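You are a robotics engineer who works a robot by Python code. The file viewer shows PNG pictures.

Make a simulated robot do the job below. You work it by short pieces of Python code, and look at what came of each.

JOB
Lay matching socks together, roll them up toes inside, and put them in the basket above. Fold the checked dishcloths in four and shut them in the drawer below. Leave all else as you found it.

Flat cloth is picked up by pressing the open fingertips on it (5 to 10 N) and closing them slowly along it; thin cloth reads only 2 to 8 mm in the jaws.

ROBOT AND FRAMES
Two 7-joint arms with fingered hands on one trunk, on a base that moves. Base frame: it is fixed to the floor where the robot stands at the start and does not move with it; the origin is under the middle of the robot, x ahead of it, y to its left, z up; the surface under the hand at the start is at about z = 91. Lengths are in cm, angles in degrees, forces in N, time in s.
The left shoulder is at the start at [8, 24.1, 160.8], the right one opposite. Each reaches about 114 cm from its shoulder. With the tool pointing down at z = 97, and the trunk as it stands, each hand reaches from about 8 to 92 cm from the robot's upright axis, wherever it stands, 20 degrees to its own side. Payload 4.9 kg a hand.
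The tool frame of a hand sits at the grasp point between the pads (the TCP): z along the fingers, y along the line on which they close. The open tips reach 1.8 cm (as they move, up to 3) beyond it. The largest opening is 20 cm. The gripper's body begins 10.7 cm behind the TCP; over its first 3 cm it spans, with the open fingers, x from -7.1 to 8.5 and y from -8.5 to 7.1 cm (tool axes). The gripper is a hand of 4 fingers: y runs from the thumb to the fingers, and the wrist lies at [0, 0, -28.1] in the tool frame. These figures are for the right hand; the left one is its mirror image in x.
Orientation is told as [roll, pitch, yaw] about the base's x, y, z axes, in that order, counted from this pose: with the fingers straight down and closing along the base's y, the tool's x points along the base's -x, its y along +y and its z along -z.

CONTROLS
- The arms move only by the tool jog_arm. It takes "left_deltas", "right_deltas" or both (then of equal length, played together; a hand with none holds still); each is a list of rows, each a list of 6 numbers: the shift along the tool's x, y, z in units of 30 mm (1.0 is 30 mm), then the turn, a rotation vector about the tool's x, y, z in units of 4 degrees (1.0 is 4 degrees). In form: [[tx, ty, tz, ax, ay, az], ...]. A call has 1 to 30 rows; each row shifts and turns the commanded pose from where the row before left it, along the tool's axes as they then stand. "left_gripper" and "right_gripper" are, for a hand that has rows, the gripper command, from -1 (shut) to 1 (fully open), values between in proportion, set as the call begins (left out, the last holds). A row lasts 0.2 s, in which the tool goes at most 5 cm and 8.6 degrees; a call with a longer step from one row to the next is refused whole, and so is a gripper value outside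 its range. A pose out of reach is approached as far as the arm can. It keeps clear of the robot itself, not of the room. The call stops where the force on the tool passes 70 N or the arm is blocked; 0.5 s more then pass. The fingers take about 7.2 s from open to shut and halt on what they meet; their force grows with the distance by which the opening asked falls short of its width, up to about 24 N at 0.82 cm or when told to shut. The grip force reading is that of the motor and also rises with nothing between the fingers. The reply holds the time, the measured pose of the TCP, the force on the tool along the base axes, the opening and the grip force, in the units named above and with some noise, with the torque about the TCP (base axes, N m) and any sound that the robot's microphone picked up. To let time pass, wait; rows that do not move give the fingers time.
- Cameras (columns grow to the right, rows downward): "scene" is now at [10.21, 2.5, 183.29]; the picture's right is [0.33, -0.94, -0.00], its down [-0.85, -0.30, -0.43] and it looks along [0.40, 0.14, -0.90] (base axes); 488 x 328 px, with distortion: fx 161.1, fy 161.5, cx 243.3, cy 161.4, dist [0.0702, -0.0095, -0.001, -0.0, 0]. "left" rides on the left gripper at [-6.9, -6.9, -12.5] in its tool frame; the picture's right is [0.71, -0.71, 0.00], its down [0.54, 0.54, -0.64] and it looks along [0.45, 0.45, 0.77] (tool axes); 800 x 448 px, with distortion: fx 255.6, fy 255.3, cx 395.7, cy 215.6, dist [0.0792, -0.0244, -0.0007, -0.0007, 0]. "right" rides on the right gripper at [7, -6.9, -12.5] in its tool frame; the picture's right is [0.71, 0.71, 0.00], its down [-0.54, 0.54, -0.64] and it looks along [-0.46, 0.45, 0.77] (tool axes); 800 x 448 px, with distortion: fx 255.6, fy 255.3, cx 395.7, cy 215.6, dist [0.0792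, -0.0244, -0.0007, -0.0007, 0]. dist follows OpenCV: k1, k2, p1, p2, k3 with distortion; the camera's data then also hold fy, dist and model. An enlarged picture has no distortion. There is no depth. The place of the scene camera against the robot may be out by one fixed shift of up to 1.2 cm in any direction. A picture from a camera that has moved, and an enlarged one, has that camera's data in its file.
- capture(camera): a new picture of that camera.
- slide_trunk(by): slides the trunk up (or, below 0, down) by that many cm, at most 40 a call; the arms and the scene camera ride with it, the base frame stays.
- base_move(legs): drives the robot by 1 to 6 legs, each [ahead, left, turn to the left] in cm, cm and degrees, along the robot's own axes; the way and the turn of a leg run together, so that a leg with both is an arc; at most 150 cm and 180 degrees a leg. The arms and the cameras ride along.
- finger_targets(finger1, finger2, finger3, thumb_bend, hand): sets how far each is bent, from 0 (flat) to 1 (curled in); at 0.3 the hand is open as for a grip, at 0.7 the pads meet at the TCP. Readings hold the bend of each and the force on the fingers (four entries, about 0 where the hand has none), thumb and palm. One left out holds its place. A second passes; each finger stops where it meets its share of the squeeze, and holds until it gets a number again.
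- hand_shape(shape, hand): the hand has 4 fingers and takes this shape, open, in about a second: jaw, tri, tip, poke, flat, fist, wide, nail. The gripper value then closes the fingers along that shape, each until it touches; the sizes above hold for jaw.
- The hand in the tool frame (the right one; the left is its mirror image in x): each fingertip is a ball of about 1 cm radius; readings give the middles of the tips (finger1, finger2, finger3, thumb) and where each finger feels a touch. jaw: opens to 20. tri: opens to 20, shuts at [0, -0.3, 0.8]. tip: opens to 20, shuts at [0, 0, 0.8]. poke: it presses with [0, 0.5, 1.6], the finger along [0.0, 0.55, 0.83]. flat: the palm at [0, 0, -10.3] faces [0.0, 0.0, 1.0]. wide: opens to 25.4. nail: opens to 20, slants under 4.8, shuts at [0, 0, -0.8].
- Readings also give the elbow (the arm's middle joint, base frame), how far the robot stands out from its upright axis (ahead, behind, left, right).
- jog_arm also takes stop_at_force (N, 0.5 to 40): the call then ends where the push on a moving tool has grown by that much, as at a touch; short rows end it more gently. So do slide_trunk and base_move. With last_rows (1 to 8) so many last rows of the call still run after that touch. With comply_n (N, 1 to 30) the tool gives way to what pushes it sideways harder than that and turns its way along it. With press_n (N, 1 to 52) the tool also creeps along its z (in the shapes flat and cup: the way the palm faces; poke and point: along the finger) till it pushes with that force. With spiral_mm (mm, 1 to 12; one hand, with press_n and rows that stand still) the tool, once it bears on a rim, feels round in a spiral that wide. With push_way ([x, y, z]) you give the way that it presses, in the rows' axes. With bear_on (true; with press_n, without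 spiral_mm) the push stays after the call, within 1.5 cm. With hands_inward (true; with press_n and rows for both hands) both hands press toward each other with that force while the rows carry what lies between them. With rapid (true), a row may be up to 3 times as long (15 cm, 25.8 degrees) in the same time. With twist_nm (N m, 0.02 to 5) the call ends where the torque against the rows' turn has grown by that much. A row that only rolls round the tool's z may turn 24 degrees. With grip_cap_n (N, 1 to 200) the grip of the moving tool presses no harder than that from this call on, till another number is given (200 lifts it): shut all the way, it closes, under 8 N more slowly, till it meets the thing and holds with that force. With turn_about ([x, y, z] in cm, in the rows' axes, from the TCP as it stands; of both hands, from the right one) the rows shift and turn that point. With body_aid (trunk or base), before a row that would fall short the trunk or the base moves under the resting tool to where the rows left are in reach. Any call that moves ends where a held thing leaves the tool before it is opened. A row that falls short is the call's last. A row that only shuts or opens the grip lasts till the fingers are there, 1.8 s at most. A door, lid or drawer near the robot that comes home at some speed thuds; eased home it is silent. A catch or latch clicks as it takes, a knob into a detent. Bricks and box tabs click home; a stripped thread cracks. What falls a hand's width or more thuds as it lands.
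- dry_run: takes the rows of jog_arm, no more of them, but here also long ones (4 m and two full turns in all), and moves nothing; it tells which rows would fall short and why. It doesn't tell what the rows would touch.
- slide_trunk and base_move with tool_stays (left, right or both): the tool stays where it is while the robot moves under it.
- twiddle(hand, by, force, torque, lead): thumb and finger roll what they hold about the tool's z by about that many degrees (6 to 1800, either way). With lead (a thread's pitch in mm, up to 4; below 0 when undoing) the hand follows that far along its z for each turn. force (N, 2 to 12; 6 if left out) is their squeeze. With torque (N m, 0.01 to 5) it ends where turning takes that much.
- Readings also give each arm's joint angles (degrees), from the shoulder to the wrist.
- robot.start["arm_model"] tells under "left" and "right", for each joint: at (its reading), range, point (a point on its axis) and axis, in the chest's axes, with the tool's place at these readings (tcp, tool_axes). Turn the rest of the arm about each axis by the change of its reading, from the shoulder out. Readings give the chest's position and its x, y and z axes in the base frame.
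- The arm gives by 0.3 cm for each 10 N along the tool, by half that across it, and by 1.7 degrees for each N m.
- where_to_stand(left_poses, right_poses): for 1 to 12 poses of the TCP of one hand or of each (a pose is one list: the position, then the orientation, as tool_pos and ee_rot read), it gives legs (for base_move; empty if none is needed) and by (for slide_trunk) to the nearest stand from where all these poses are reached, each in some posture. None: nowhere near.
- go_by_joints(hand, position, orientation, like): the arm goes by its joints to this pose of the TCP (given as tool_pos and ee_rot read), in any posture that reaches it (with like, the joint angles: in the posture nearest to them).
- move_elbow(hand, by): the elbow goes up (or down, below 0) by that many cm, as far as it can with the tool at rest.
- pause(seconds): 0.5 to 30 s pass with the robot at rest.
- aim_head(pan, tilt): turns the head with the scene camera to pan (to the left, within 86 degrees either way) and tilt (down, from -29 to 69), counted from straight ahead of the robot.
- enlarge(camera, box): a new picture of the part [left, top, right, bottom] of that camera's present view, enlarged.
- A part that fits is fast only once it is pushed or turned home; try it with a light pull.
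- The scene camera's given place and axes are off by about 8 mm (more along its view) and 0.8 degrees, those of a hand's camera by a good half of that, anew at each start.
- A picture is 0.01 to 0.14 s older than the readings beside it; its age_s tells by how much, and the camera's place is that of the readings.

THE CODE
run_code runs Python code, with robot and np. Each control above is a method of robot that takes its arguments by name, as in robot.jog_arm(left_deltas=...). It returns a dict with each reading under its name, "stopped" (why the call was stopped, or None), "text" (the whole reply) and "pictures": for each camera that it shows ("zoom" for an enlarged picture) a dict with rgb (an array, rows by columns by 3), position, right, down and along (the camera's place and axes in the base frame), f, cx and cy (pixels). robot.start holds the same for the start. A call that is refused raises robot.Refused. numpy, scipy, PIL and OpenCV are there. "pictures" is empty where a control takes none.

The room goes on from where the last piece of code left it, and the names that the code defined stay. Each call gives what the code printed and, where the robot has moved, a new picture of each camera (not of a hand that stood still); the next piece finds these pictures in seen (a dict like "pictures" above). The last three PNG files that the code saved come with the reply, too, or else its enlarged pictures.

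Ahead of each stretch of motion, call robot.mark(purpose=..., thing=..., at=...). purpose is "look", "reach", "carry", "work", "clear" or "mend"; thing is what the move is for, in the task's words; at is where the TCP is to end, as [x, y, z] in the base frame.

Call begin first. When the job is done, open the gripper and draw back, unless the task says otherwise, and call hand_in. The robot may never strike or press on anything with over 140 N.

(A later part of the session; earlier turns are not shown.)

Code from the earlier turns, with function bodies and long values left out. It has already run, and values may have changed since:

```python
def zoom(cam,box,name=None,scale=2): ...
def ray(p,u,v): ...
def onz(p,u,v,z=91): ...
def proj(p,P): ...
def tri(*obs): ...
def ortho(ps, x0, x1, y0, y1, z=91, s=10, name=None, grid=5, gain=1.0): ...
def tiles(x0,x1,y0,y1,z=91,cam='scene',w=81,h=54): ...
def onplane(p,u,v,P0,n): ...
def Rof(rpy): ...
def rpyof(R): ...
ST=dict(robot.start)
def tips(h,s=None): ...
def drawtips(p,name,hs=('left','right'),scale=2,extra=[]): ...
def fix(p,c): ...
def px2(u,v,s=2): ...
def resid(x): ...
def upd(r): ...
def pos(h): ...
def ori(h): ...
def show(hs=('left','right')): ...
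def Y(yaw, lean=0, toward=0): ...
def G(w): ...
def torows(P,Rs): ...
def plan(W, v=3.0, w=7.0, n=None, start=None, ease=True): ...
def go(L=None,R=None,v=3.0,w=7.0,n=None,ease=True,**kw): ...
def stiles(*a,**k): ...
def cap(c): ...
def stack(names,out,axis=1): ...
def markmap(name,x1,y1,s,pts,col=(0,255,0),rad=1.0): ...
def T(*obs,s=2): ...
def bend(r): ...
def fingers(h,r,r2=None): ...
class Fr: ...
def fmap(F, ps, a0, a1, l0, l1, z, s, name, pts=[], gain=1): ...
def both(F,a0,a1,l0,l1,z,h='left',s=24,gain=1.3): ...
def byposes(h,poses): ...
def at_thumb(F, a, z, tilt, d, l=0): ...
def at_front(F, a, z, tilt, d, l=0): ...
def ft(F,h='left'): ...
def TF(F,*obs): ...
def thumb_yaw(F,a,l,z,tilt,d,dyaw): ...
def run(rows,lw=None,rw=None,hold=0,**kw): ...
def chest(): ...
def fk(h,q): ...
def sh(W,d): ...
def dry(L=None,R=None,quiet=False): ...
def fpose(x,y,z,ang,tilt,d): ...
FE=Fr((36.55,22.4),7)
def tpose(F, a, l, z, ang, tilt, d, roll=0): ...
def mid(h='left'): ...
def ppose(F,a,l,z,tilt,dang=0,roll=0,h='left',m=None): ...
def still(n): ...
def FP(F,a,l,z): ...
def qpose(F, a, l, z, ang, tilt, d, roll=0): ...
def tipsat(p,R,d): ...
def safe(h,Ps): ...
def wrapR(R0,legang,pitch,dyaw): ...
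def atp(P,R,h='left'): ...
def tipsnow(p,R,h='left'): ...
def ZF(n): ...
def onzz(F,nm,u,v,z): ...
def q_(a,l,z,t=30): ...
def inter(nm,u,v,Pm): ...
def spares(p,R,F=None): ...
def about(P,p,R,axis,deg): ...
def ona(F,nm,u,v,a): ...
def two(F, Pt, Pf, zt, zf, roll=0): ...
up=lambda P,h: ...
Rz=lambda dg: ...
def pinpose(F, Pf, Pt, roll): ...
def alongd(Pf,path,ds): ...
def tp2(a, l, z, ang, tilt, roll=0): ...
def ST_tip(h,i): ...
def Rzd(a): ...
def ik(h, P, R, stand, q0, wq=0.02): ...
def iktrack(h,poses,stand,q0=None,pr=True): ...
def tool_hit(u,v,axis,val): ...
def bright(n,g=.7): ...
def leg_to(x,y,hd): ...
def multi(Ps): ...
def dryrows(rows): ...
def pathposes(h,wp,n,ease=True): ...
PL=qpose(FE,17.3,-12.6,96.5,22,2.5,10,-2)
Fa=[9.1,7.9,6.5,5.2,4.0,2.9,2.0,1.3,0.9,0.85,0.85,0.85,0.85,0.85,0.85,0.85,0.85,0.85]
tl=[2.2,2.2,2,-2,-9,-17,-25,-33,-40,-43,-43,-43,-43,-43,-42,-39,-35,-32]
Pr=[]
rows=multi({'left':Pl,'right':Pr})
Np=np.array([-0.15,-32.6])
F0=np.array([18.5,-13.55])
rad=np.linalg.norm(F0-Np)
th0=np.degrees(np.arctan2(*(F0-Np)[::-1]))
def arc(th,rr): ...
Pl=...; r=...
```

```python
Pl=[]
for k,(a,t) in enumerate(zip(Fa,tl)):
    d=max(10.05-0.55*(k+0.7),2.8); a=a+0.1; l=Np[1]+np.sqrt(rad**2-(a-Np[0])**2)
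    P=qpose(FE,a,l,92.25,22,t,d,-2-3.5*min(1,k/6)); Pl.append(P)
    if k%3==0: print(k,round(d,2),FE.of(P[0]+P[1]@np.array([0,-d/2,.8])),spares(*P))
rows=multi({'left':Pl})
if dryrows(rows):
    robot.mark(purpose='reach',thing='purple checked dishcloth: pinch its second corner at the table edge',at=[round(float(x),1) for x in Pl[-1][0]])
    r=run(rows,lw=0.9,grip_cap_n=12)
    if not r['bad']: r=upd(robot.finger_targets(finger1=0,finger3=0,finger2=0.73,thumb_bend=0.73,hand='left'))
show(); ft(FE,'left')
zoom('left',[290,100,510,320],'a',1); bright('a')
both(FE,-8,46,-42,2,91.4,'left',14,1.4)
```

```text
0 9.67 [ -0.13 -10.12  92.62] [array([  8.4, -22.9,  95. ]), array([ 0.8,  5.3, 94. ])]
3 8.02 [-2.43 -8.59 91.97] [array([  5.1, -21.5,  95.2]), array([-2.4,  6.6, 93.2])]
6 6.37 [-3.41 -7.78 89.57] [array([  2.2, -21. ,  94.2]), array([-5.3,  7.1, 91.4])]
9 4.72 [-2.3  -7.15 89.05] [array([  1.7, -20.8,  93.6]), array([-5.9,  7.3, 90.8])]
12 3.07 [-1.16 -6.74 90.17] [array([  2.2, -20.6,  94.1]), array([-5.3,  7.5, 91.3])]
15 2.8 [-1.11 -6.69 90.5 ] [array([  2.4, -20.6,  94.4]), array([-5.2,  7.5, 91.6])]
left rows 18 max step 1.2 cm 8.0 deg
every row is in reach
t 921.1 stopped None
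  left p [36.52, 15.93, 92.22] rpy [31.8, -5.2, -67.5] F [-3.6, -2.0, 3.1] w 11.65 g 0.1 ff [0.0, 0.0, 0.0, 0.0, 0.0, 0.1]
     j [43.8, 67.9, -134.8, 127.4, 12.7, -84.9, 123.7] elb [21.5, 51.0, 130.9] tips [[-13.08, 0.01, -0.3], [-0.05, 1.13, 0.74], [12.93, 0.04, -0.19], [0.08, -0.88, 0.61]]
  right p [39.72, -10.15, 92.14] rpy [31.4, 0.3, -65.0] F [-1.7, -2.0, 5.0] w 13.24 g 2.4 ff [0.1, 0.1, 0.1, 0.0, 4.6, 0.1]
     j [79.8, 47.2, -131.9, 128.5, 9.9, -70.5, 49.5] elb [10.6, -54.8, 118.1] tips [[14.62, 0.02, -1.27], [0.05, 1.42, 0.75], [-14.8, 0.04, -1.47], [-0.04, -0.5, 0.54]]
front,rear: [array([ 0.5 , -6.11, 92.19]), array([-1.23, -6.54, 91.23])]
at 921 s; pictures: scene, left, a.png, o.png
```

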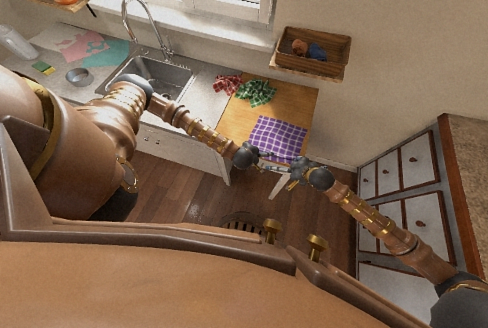

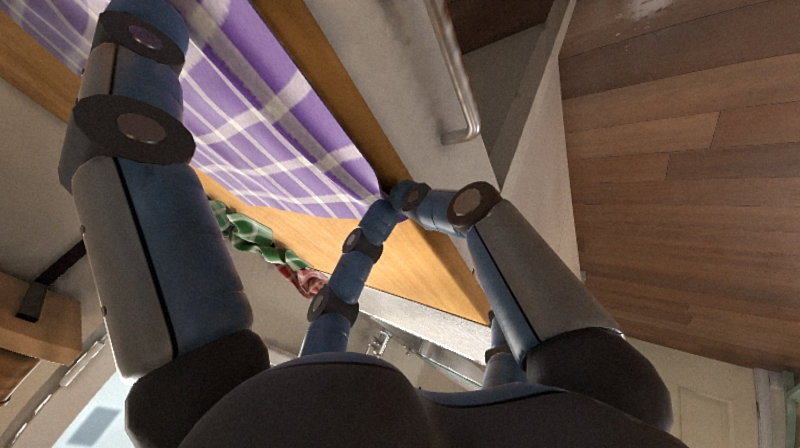

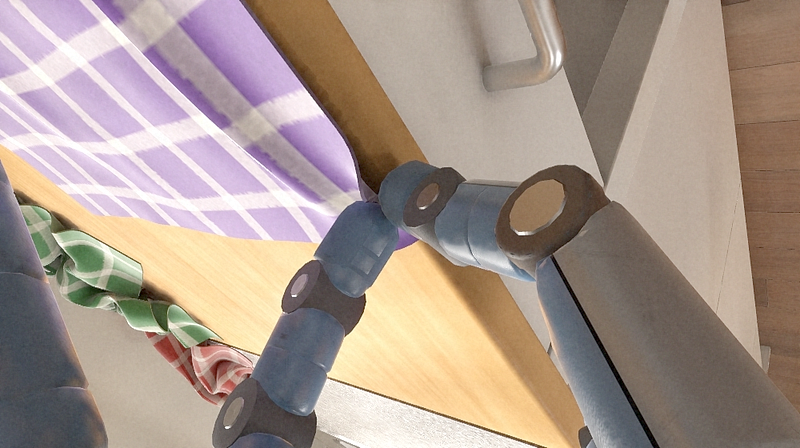

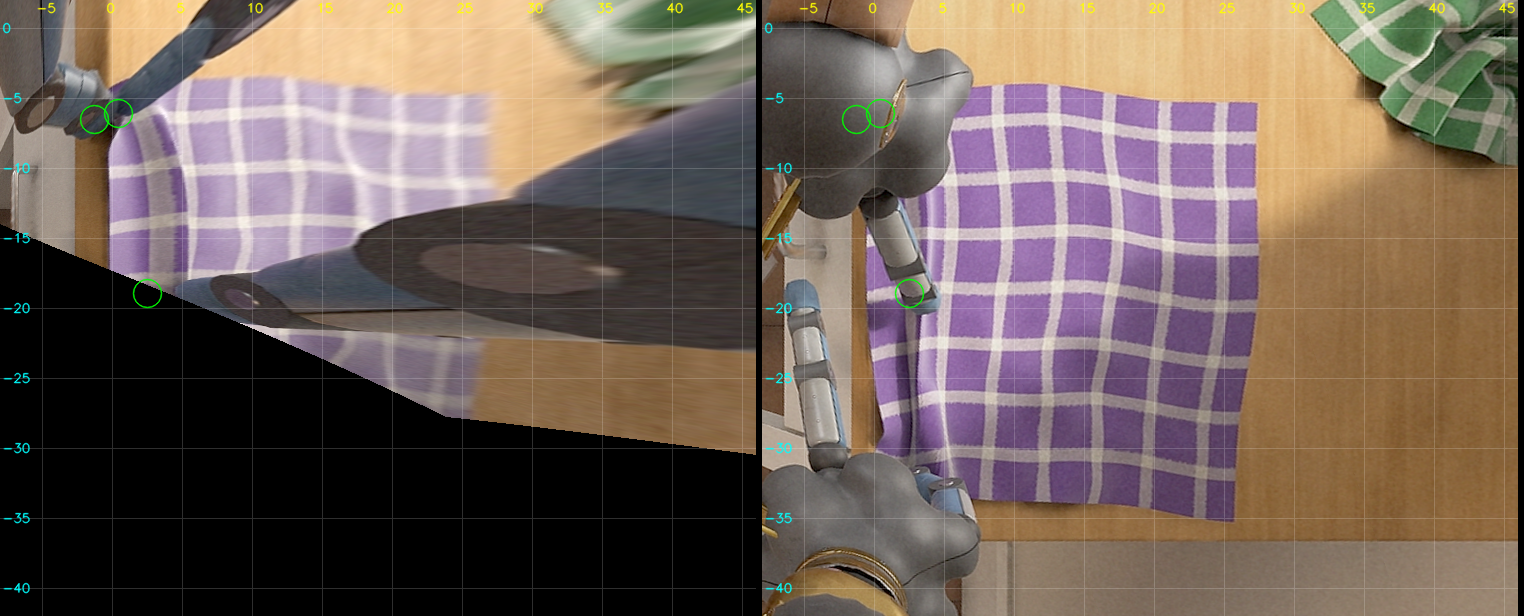

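```python
r=upd(robot.pause(seconds=0.5))
def pin(h,F=None): return (F or FE).of(pos(h)+ori(h)@mid(h))
print(pin('left'),pin('right'),ST['left_fingertips'],ST['right_fingertips'])
L=[ppose(FE,-0.4,-6.4,94.5,-29,15,-6,'left'),ppose(FE,1.0,-6.6,105.5,-10,15,-8,'left')]
R=[ppose(FE,-0.3,-32.5,94.5,-29,17.5,1,'right'),ppose(FE,1.0,-32.4,105.5,-10,15,10,'right')]
if dry(L=L,R=R):
    robot.mark(purpose='work',thing='purple checked dishcloth: first fold, lift the near edge',at=[round(float(x),1) for x in R[-1][0]])
    r=go(L=L,R=R,v=1.6,w=4)
show(); print(pin('left'),pin('right'))
zoom('scene',[225,85,335,185],'a',1); bright('a')
fmap(FE,cap('left'),-8,30,-40,2,91.4,16,'o1',[],1.4); fmap(FE,cap('right'),-8,30,-40,2,91.4,16,'o2',[],1.4); stack(['o1','o2'],'o')
```

```text
[-0.38 -6.34 91.72] [ -0.13 -32.46  91.83] [[-13.8, 0.0, -0.83], [-0.06, 1.07, 0.74], [13.53, -0.05, -0.56], [0.08, -0.88, 0.61]] [[14.62, 0.02, -1.27], [0.05, 1.42, 0.75], [-14.8, 0.04, -1.47], [-0.04, -0.5, 0.54]]
every row is in reach
STOPPED: stopped in row 12 (left hand): the held thing left the tool; the commanded pose is now the measured one
t 924.2 stopped stopped in row 12 (left hand): the held thing left the tool; the commanded pose is now the measured one
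  left p [38.23, 16.06, 105.83] rpy [10.2, -7.9, -68.2] F [-0.4, -0.9, 1.3] w 12.64 g 0.1 ff [0.1, 0.0, 0.1, 0.1, 0.0, 0.0]
     j [49.8, 83.2, -113.5, 132.8, 56.3, -72.6, 106.0] elb [21.1, 56.5, 143.5] tips [[-14.07, 0.02, -1.03], [-0.03, 0.86, 0.64], [13.96, -0.01, -1.0], [-0.02, -0.72, 0.59]]
  right p [41.07, -9.87, 105.67] rpy [10.3, 9.9, -67.6] F [0.5, -1.6, -0.9] w 13.24 g 0.1 ff [0.0, 0.1, 0.0, 0.0, 0.0, 0.0]
     j [63.7, 48.3, -96.7, 130.4, 51.9, -97.0, 46.7] elb [20.2, -51.6, 120.4] tips [[14.62, 0.02, -1.27], [-0.13, 1.4, 0.81], [-14.8, 0.04, -1.47], [0.04, -0.37, 0.57]]
[  1.09  -6.55 105.25] [  1.15 -32.36 105.08]
at 925 s; pictures: scene, right, left, a.png, o.png
```

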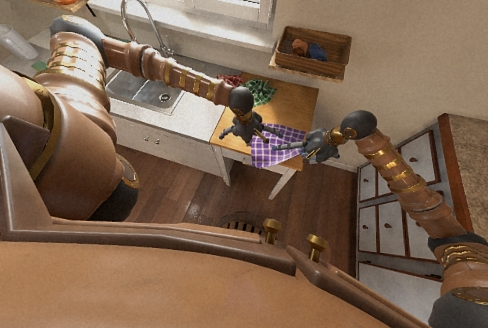

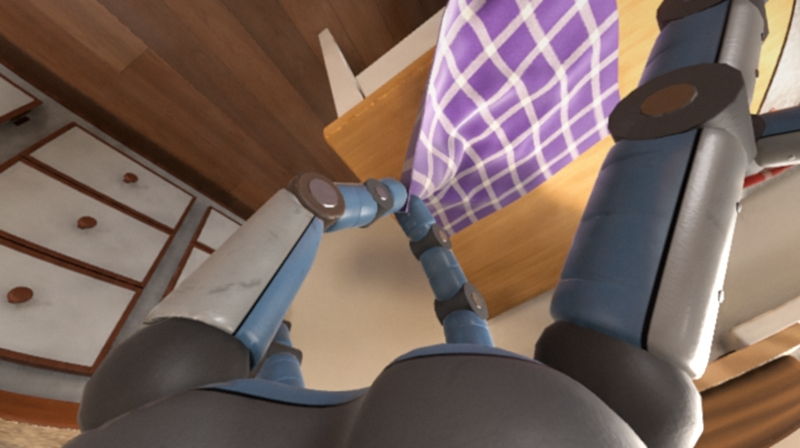

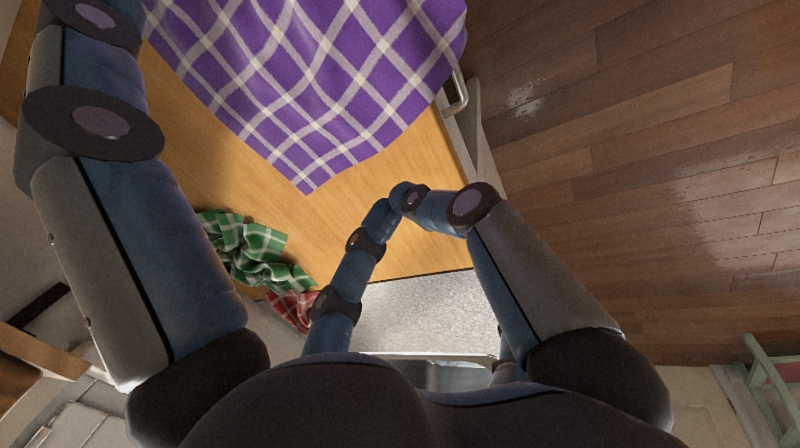

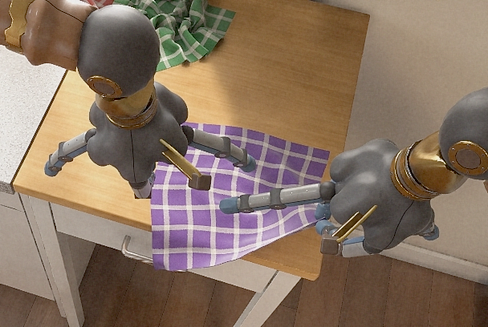

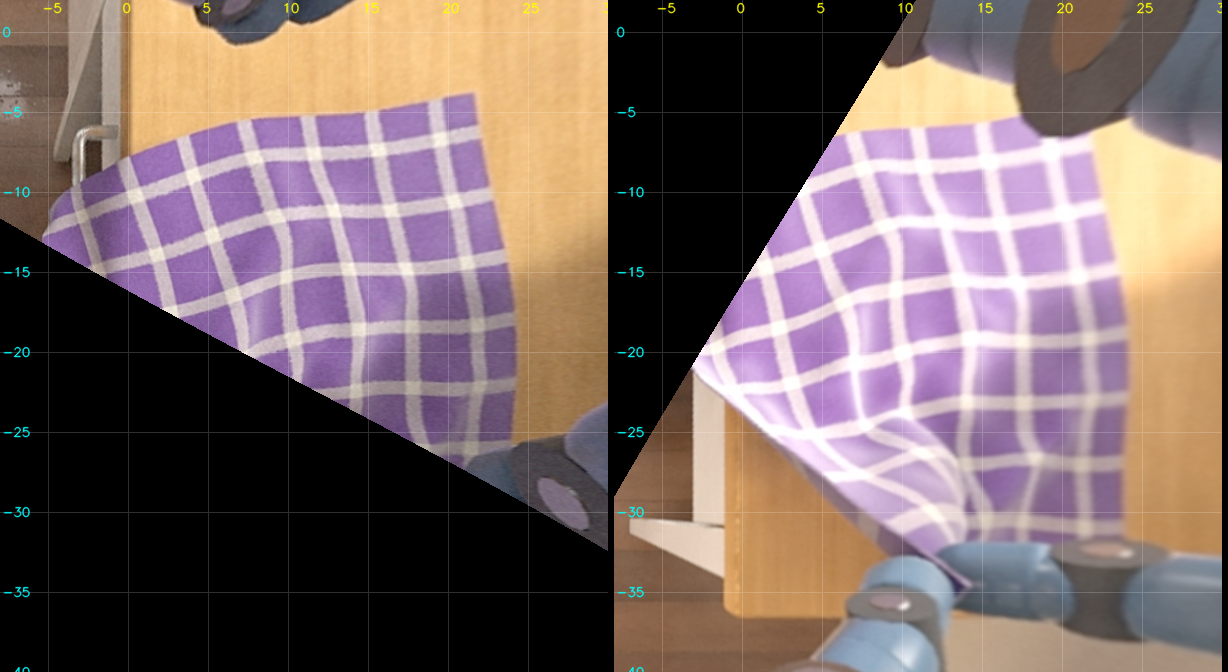

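```python
zoom('scene',[240,130,300,175],'a',2); bright('a',.8)
zoom('left',[300,0,520,130],'b',2); bright('b',.8)
zoom('right',[360,0,560,240],'c',2); bright('c',.8)
```

```text
at 926 s; pictures: a.png, b.png, c.png
```

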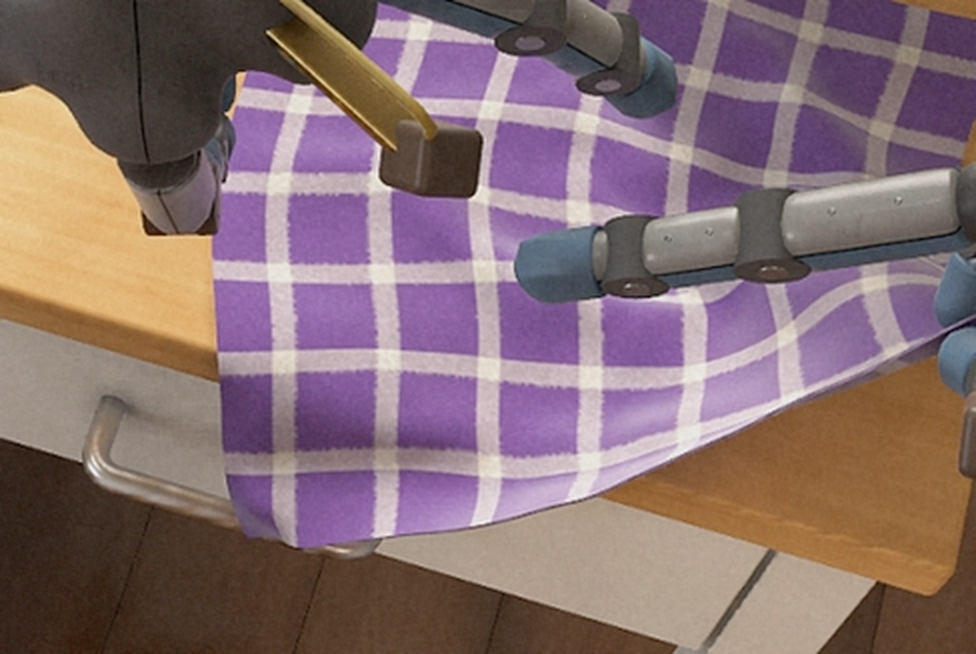

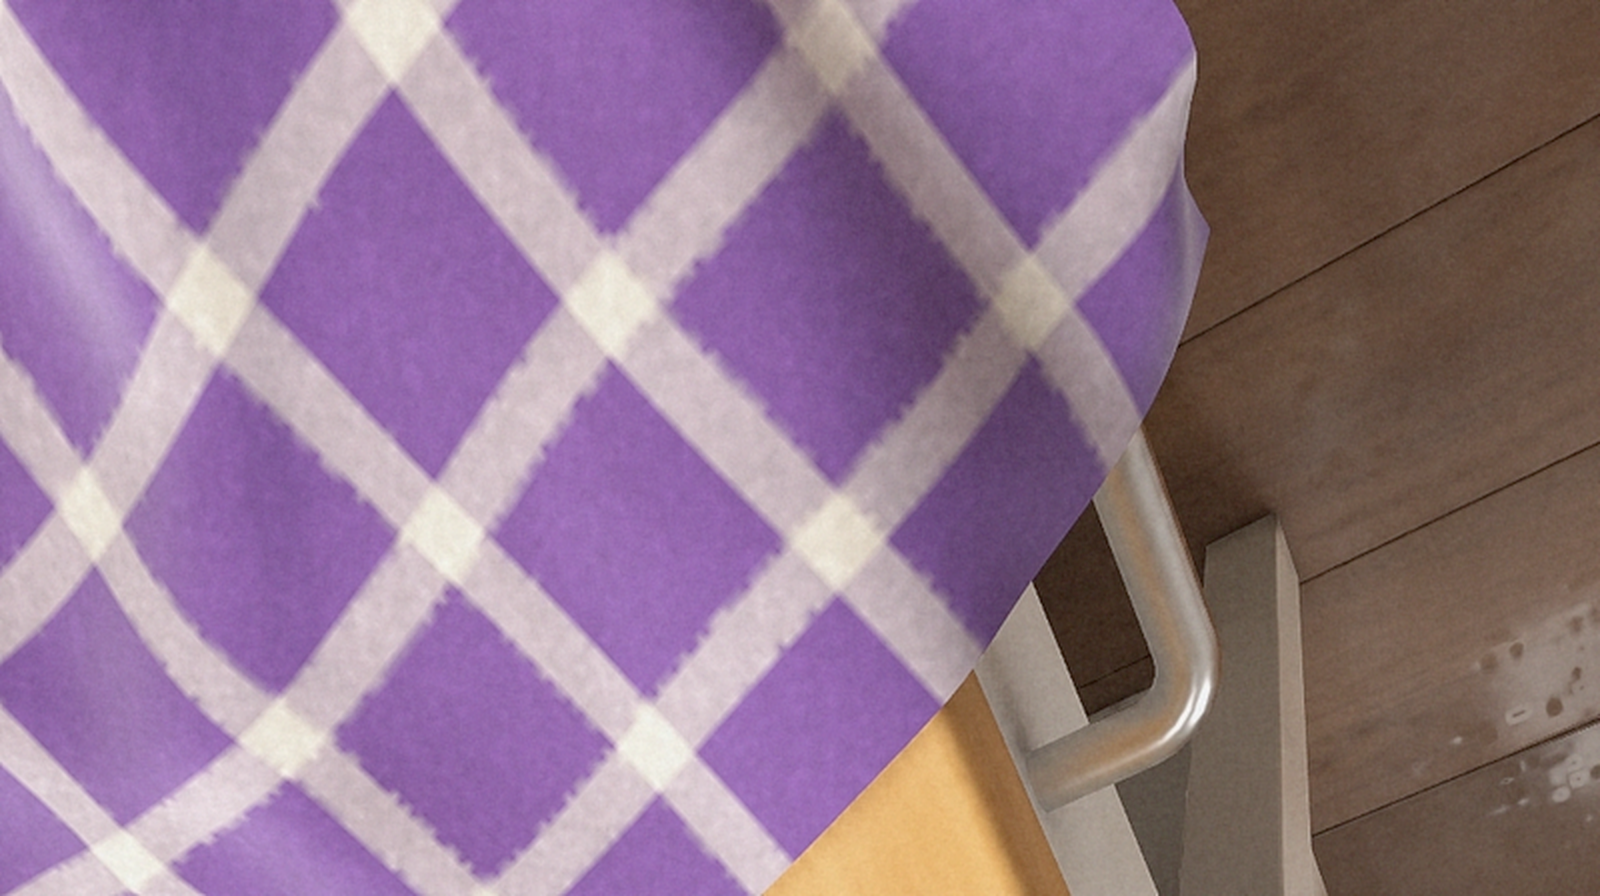

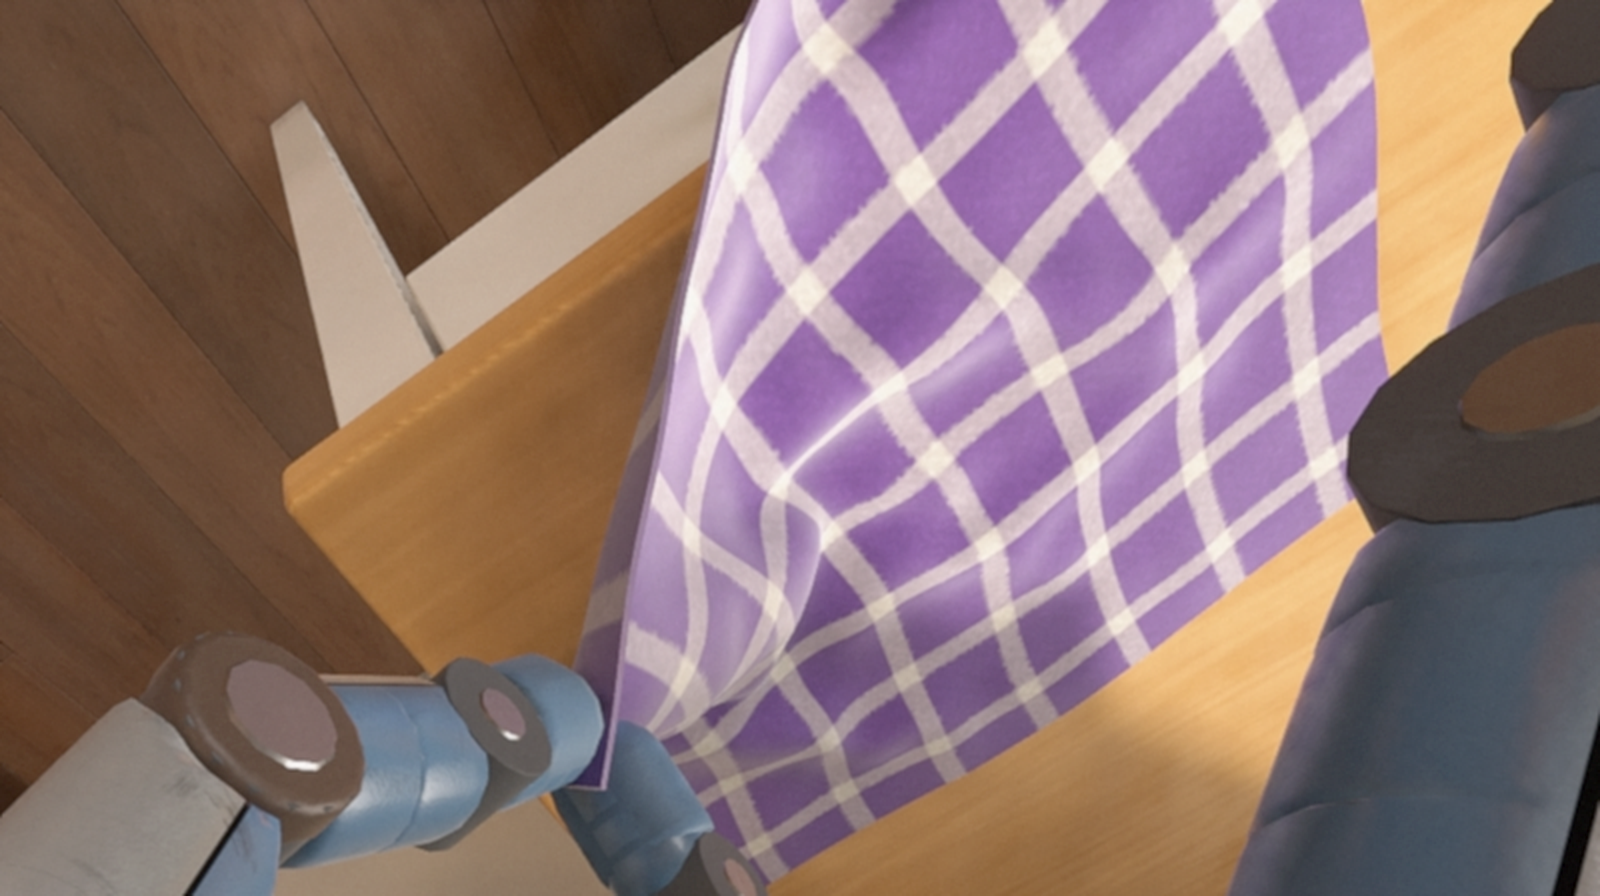

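```python
for nm,s,b in [('tip',(248,538),(1208,232)),('x11',(285,463),(1032,300)),('x12',(285,363),(838,545)),('x21',(389,463),(832,42)),('x22',(386,363),(610,300)),('x13',(283,272),(655,745)),('e01',(228,463),(1125,445)),('e10',(290,545),(1192,80))]:
    print(nm,TF(FE,('a',*s),('b',*b)))
```

```text
tip (array([ -4.55, -10.95,  84.91]), [0.48, 0.48])
x11 (array([ -2.47, -11.63,  88.24]), [0.45, 0.45])
x12 (array([  0.36, -10.58,  91.12]), [0.5, 0.5])
x21 (array([ -1.09, -15.41,  87.67]), [0.49, 0.49])
x22 (array([  2.79, -14.26,  88.3 ]), [0.37, 0.37])
x13 (array([ 2.86, -9.74, 93.61]), [0.42, 0.42])
e01 (array([-2.99, -9.48, 88.06]), [0.5, 0.5])
e10 (array([ -4.96, -12.73,  86.35]), [0.42, 0.42])
at 926 s; pictures: none, as the robot has not moved
```

```python
R=[ppose(FE,-2.0,-32.2,93.8,-27,17,2,'right')]
PLh=qpose(FE,1.2,-9.6,95.0,22,-8,9,-4)
print(spares(*PLh),spares(*R[0]))
if dry(L=[PLh],R=R):
    robot.mark(purpose='mend',thing='purple checked dishcloth: take the slipped corner again',at=[round(float(x),1) for x in PLh[0]])
    r=go(L=[PLh],R=R,v=1.2,w=4,n=14,lw=7.1)
show(); print(pin('right')); ft(FE,'left')
zoom('scene',[240,130,300,175],'a',2); bright('a',.8)
both(FE,-10,30,-40,2,91.4,'left',16,1.4)
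```

```text
[array([  0.4, -24.8,  97.5]), array([-7.2,  3.3, 95.4])] [array([  1. , -46.6,  94.8]), array([ -7.6, -18.7,  95.8])]
every row is in reach
t 929.1 stopped None
  left p [34.63, 11.25, 95.21] rpy [8.3, -3.9, -67.8] F [-0.5, -1.8, 0.8] w 7.16 g 0.1 ff [0.0, 0.0, 0.0, 0.0, 0.0, 0.0]
     j [41.2, 73.2, -122.3, 125.7, 46.9, -75.0, 112.1] elb [24.4, 50.7, 135.5] tips [[-14.62, 0.01, -1.26], [0.01, 4.52, 0.76], [14.54, -0.09, -1.32], [0.0, -4.51, 0.75]]
  right p [37.8, -10.11, 94.14] rpy [27.0, 2.0, -65.9] F [2.0, -0.9, 2.3] w 13.24 g 0.1 ff [0.0, 0.0, 0.0, 0.0, 0.0, 0.0]
     j [79.7, 46.9, -129.5, 132.0, 15.6, -76.7, 49.0] elb [10.8, -54.6, 118.0] tips [[14.62, 0.02, -1.27], [-0.14, 1.28, 0.82], [-14.8, 0.04, -1.47], [0.04, -0.37, 0.57]]
[ -2.02 -32.24  93.73]
front,rear: [array([ 1.16, -9.63, 95.11]), array([ -7.44, -12.07,  93.82])]
at 931 s; pictures: scene, right, left, a.png, o.png
```

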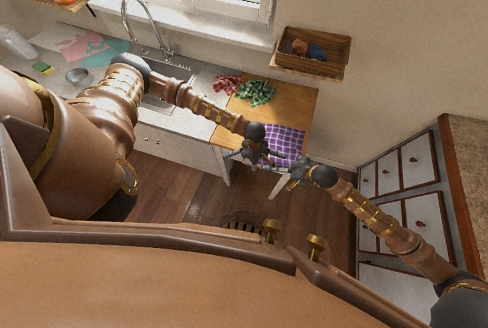

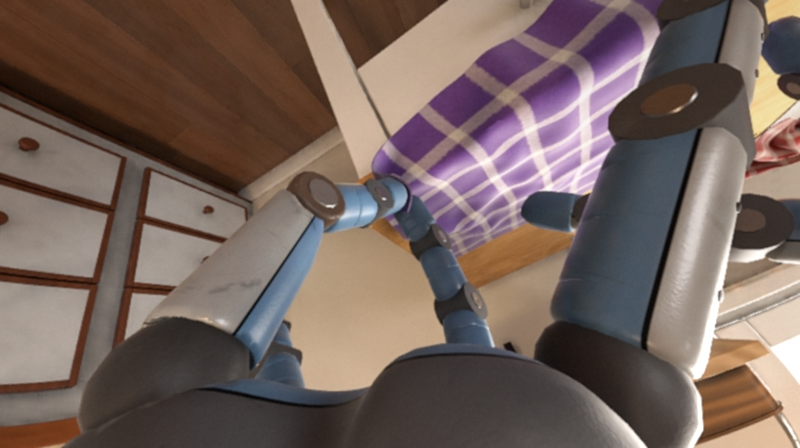

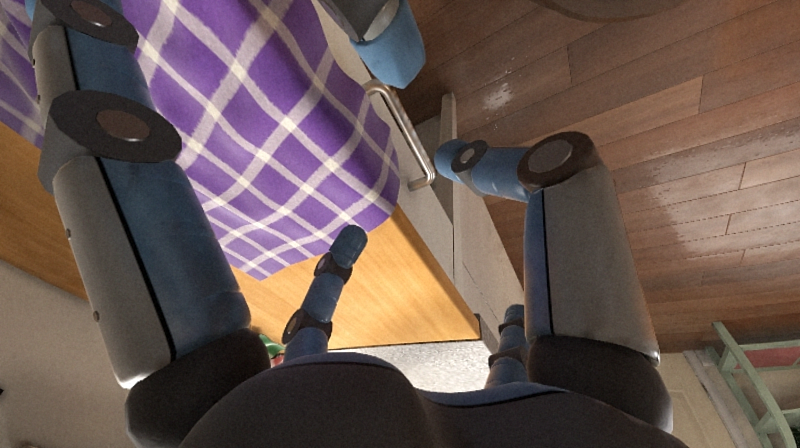

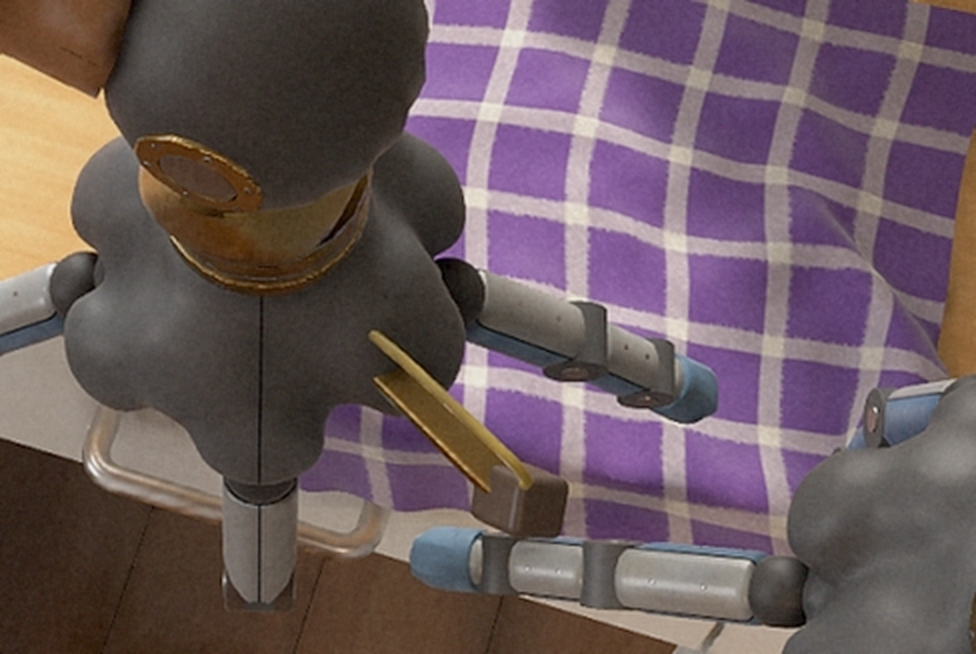

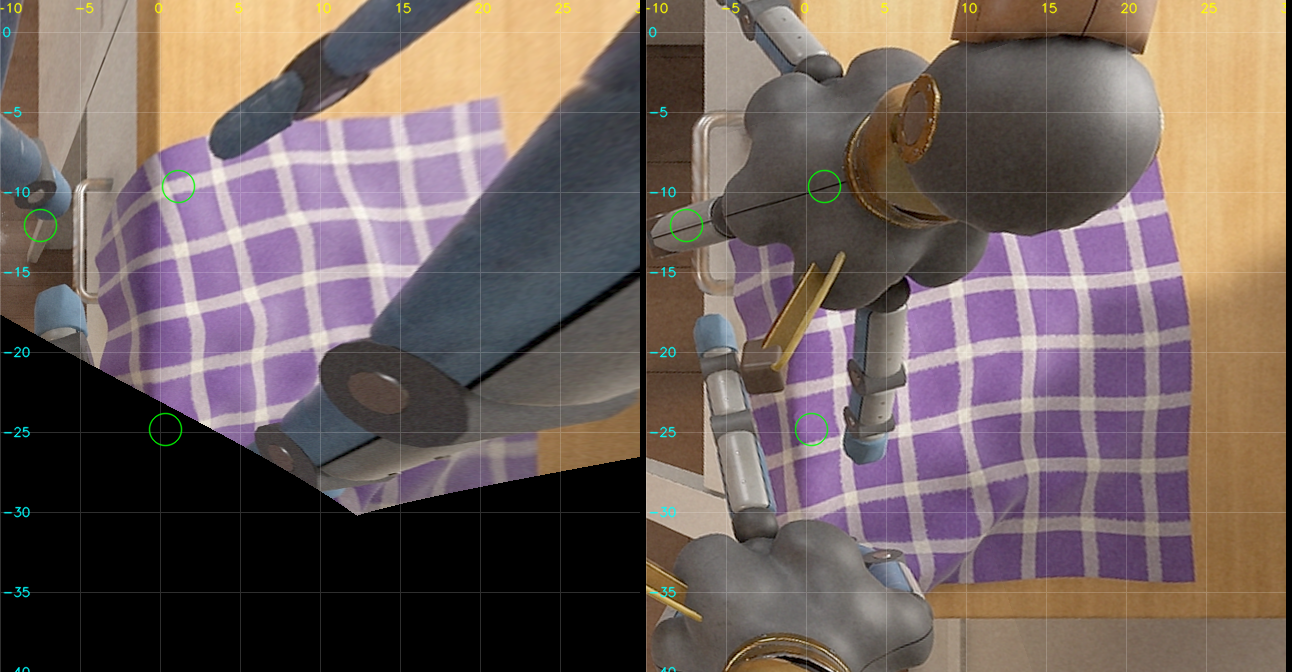

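```python
Pl=[qpose(FE,1.2,-9.8,z,22,-8,9,-4) for z in (94.3,93.3,92.6,92.25,92.1,92.1)]
u=np.linspace(0,1,9)[1:]; u=u*u*(3-2*u)
Pl+=[qpose(FE,1.2+5.0*s,-9.8+2.4*s,92.1,22,-8+3*s,9,-4) for s in u]
Pl+=[qpose(FE,6.2,-7.4,z,22,-5,9,-4) for z in (92.6,93.6,94.6,95.0)]
Pr=[(pos('right'),ori('right'))]*6+[ppose(FE,-2+1.5*s,-32.2,93.7-0.4*s,-27,17,2,'right') for s in u]; Pr+=[Pr[-1]]*4
print([FE.of(p+R@np.array([0,-4.5,.8])) for p,R in Pl[5:14:2]])
rows=multi({'left':Pl,'right':Pr})
robot.mark(purpose='mend',thing='purple checked dishcloth: slide the slipped corner back on the table',at=[round(float(x),1) for x in Pl[-1][0]])
r=run(rows)
show(); print(pin('right')); ft(FE,'left')
both(FE,-10,30,-40,2,91.4,'left',16,1.4)
```

```text
[array([ -7.39, -12.19,  90.85]), array([ -6.62, -11.81,  90.92]), array([ -4.92, -10.98,  91.08]), array([ -3.22, -10.15,  91.24]), array([-2.45, -9.77, 91.32])]
left rows 18 max step 1.0 cm 0.6 deg
right rows 18 max step 0.3 cm 0.1 deg
t 935.2 stopped None
  left p [39.4, 14.08, 95.35] rpy [4.9, -4.0, -68.3] F [-0.9, -1.5, 0.4] w 7.18 g 0.1 ff [0.1, 0.1, 0.0, 0.1, 0.0, 0.0]
     j [42.8, 76.2, -119.5, 118.9, 56.4, -69.3, 101.5] elb [24.2, 52.1, 137.8] tips [[-14.62, 0.01, -1.26], [0.01, 4.52, 0.76], [14.54, -0.09, -1.32], [0.0, -4.51, 0.75]]
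  right p [39.23, -9.86, 93.78] rpy [27.0, 2.0, -65.8] F [-0.5, -1.3, 1.1] w 13.24 g 0.1 ff [0.0, 0.0, 0.1, 0.1, 0.0, 0.0]
     j [78.4, 46.4, -127.4, 130.3, 16.8, -76.3, 48.0] elb [11.4, -54.1, 117.7] tips [[14.62, 0.02, -1.27], [-0.14, 1.28, 0.82], [-14.8, 0.04, -1.47], [0.04, -0.37, 0.57]]
[ -0.57 -32.17  93.37]
front,rear: [array([ 6.24, -7.46, 94.98]), array([-2.45, -9.81, 94.22])]
at 935 s; pictures: scene, right, left, o.png
```

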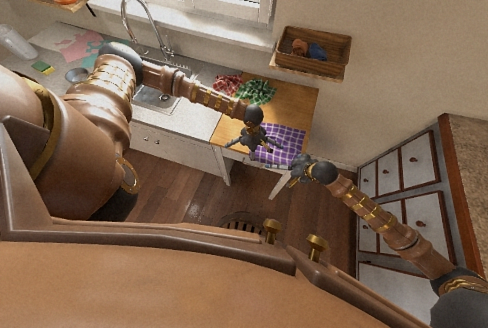

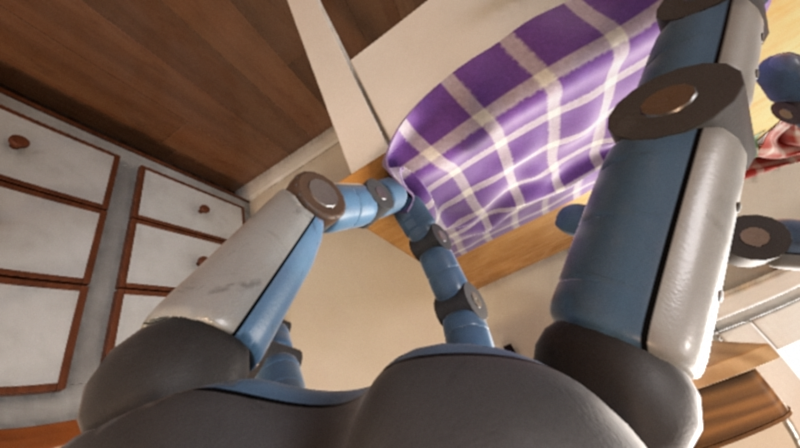

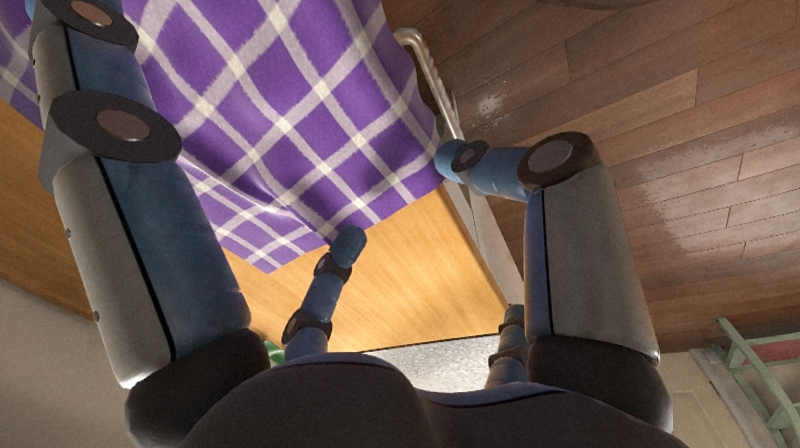

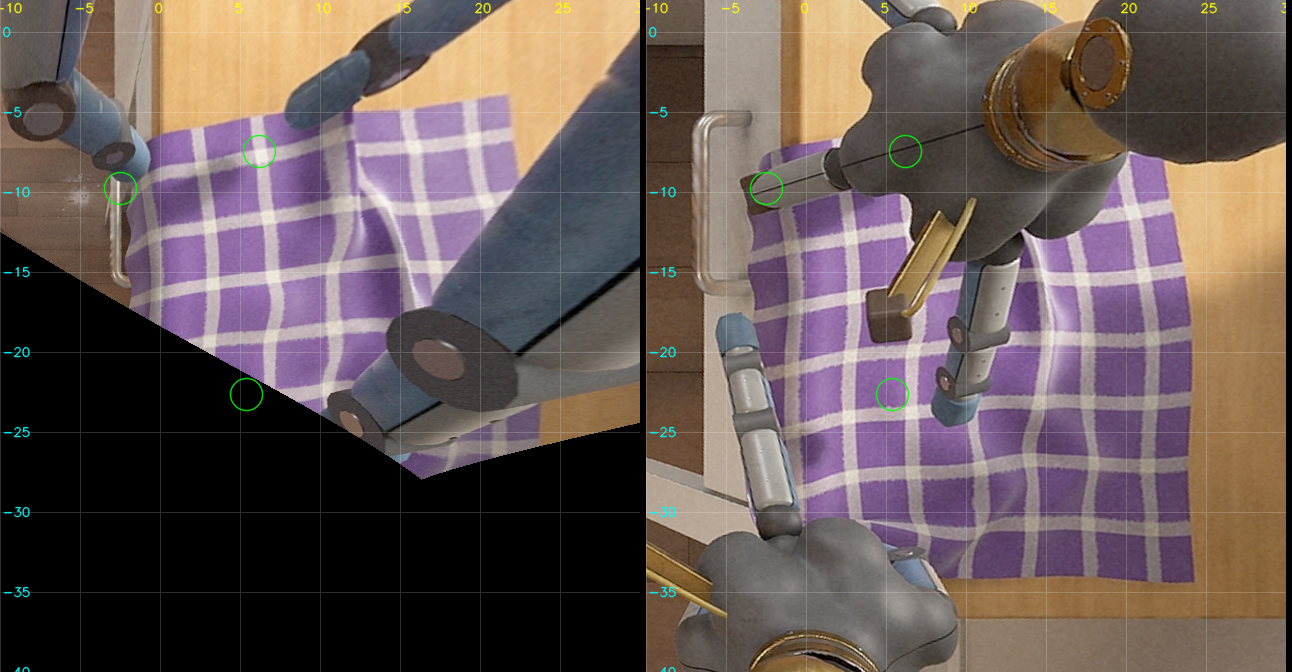

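```python
zoom('scene',[246,140,282,167],'a',1); bright('a',.8)
zoom('left',[340,60,520,240],'b',2); bright('b',.8)
zoom('right',[360,0,660,200],'c',2); bright('c',.8)
```

```text
at 935 s; pictures: a.png, b.png, c.png
```

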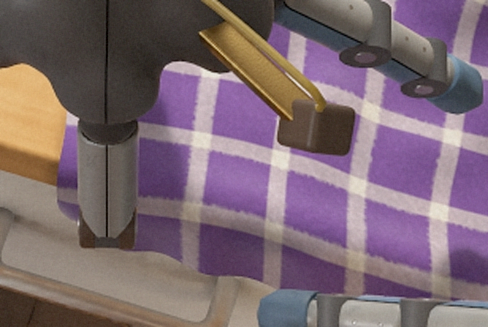

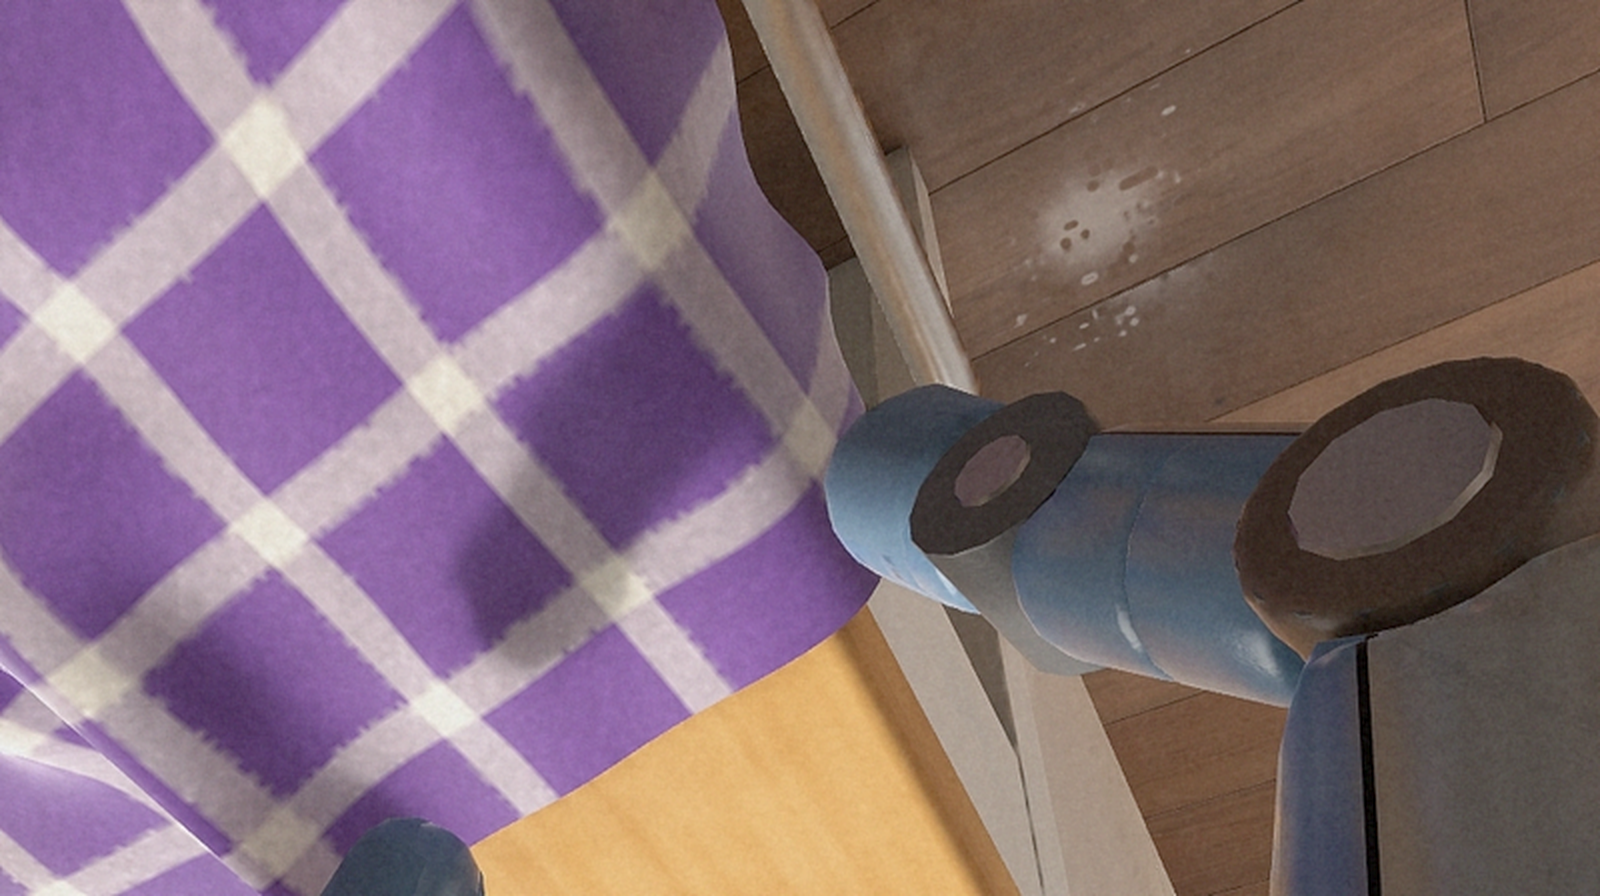

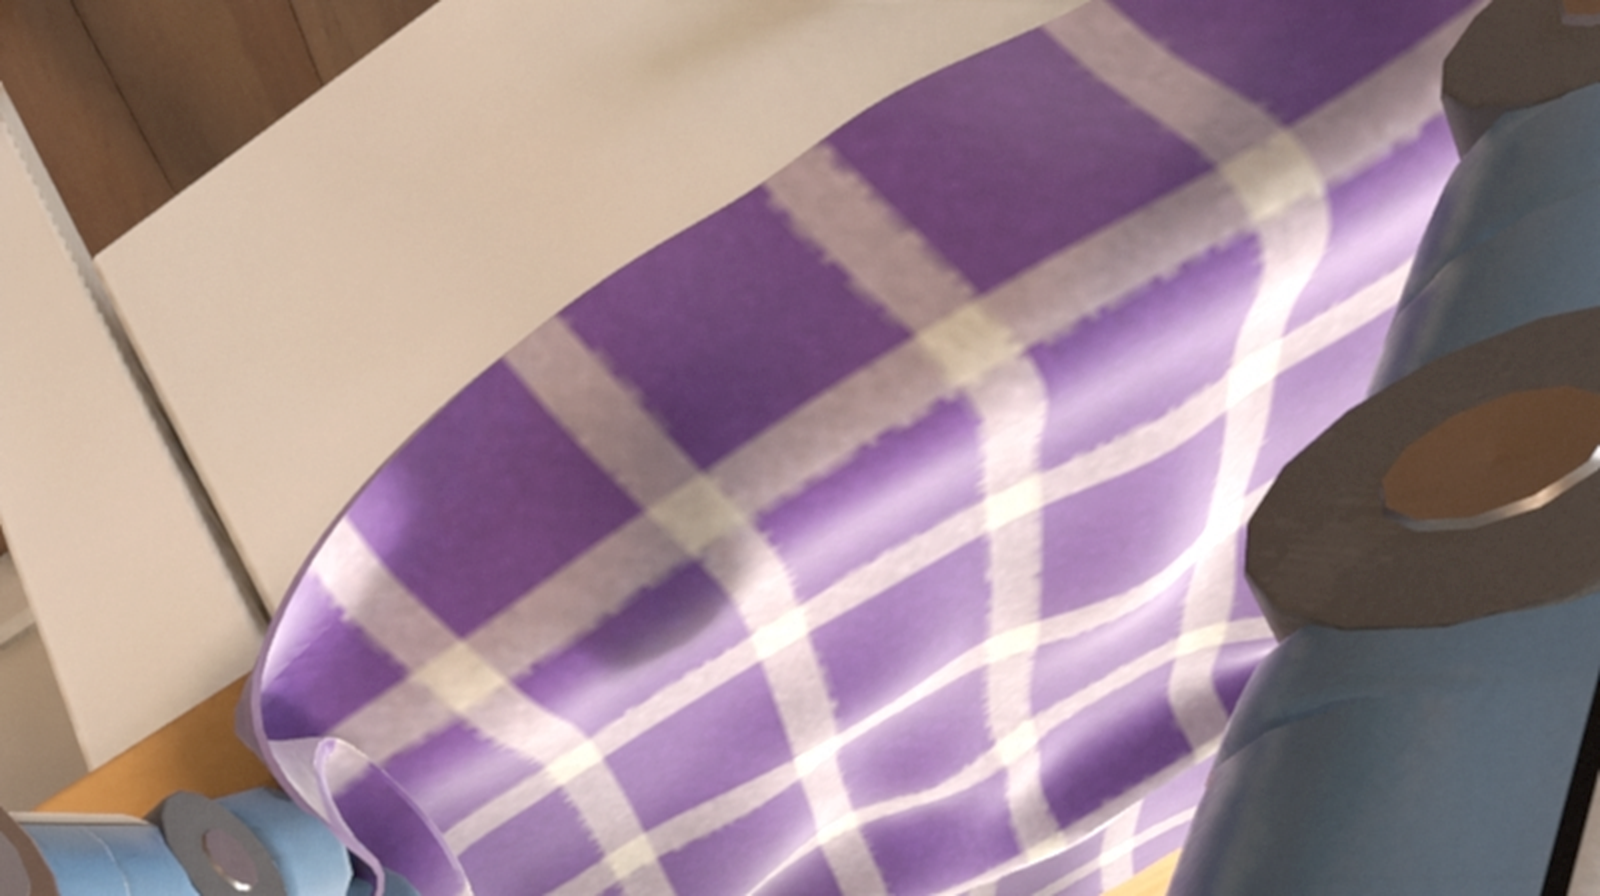

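```python
Pl=[qpose(FE,a,l,z,22,-5,9,-4) for a,l,z in [(5.6,-7.7,95.0),(4.3,-8.1,95.0),(2.8,-8.7,94.7),(1.6,-9.1,94.0),(1.05,-9.3,93.2),(0.95,-9.3,92.6),(0.95,-9.3,92.25),(0.95,-9.3,92.08),(0.95,-9.3,92.05)]]
u=np.linspace(0,1,8)[1:]; u=u*u*(3-2*u)
Pl+=[qpose(FE,0.95+4.25*s,-9.3+1.2*s,92.05,22,-5-7*s,9,-4) for s in u]
robot.mark(purpose='mend',thing='purple checked dishcloth: take the slipped corner again',at=[round(float(x),1) for x in Pl[-1][0]])
r=run(multi({'left':Pl}))
show(['left']); ft(FE,'left')
zoom('left',[300,80,520,280],'b',2); bright('b',.8)
both(FE,-10,30,-40,2,91.4,'left',16,1.4)
```

```text
left rows 16 max step 1.6 cm 1.5 deg
t 938.8 stopped None
  left p [38.4, 13.08, 92.08] rpy [12.2, -4.1, -68.2] F [-1.9, -2.0, 5.1] w 7.18 g 0.0 ff [0.1, 1.8, 0.0, 0.0, 0.0, 0.1]
     j [41.1, 72.7, -124.6, 120.2, 42.3, -71.3, 110.5] elb [24.3, 50.5, 134.9] tips [[-14.62, 0.01, -1.26], [0.01, 4.63, 0.8], [14.54, -0.09, -1.32], [0.0, -4.51, 0.75]]
front,rear: [array([ 5.23, -8.25, 92.28]), array([ -3.38, -10.68,  90.4 ])]
at 939 s; pictures: scene, left, b.png, o.png
```

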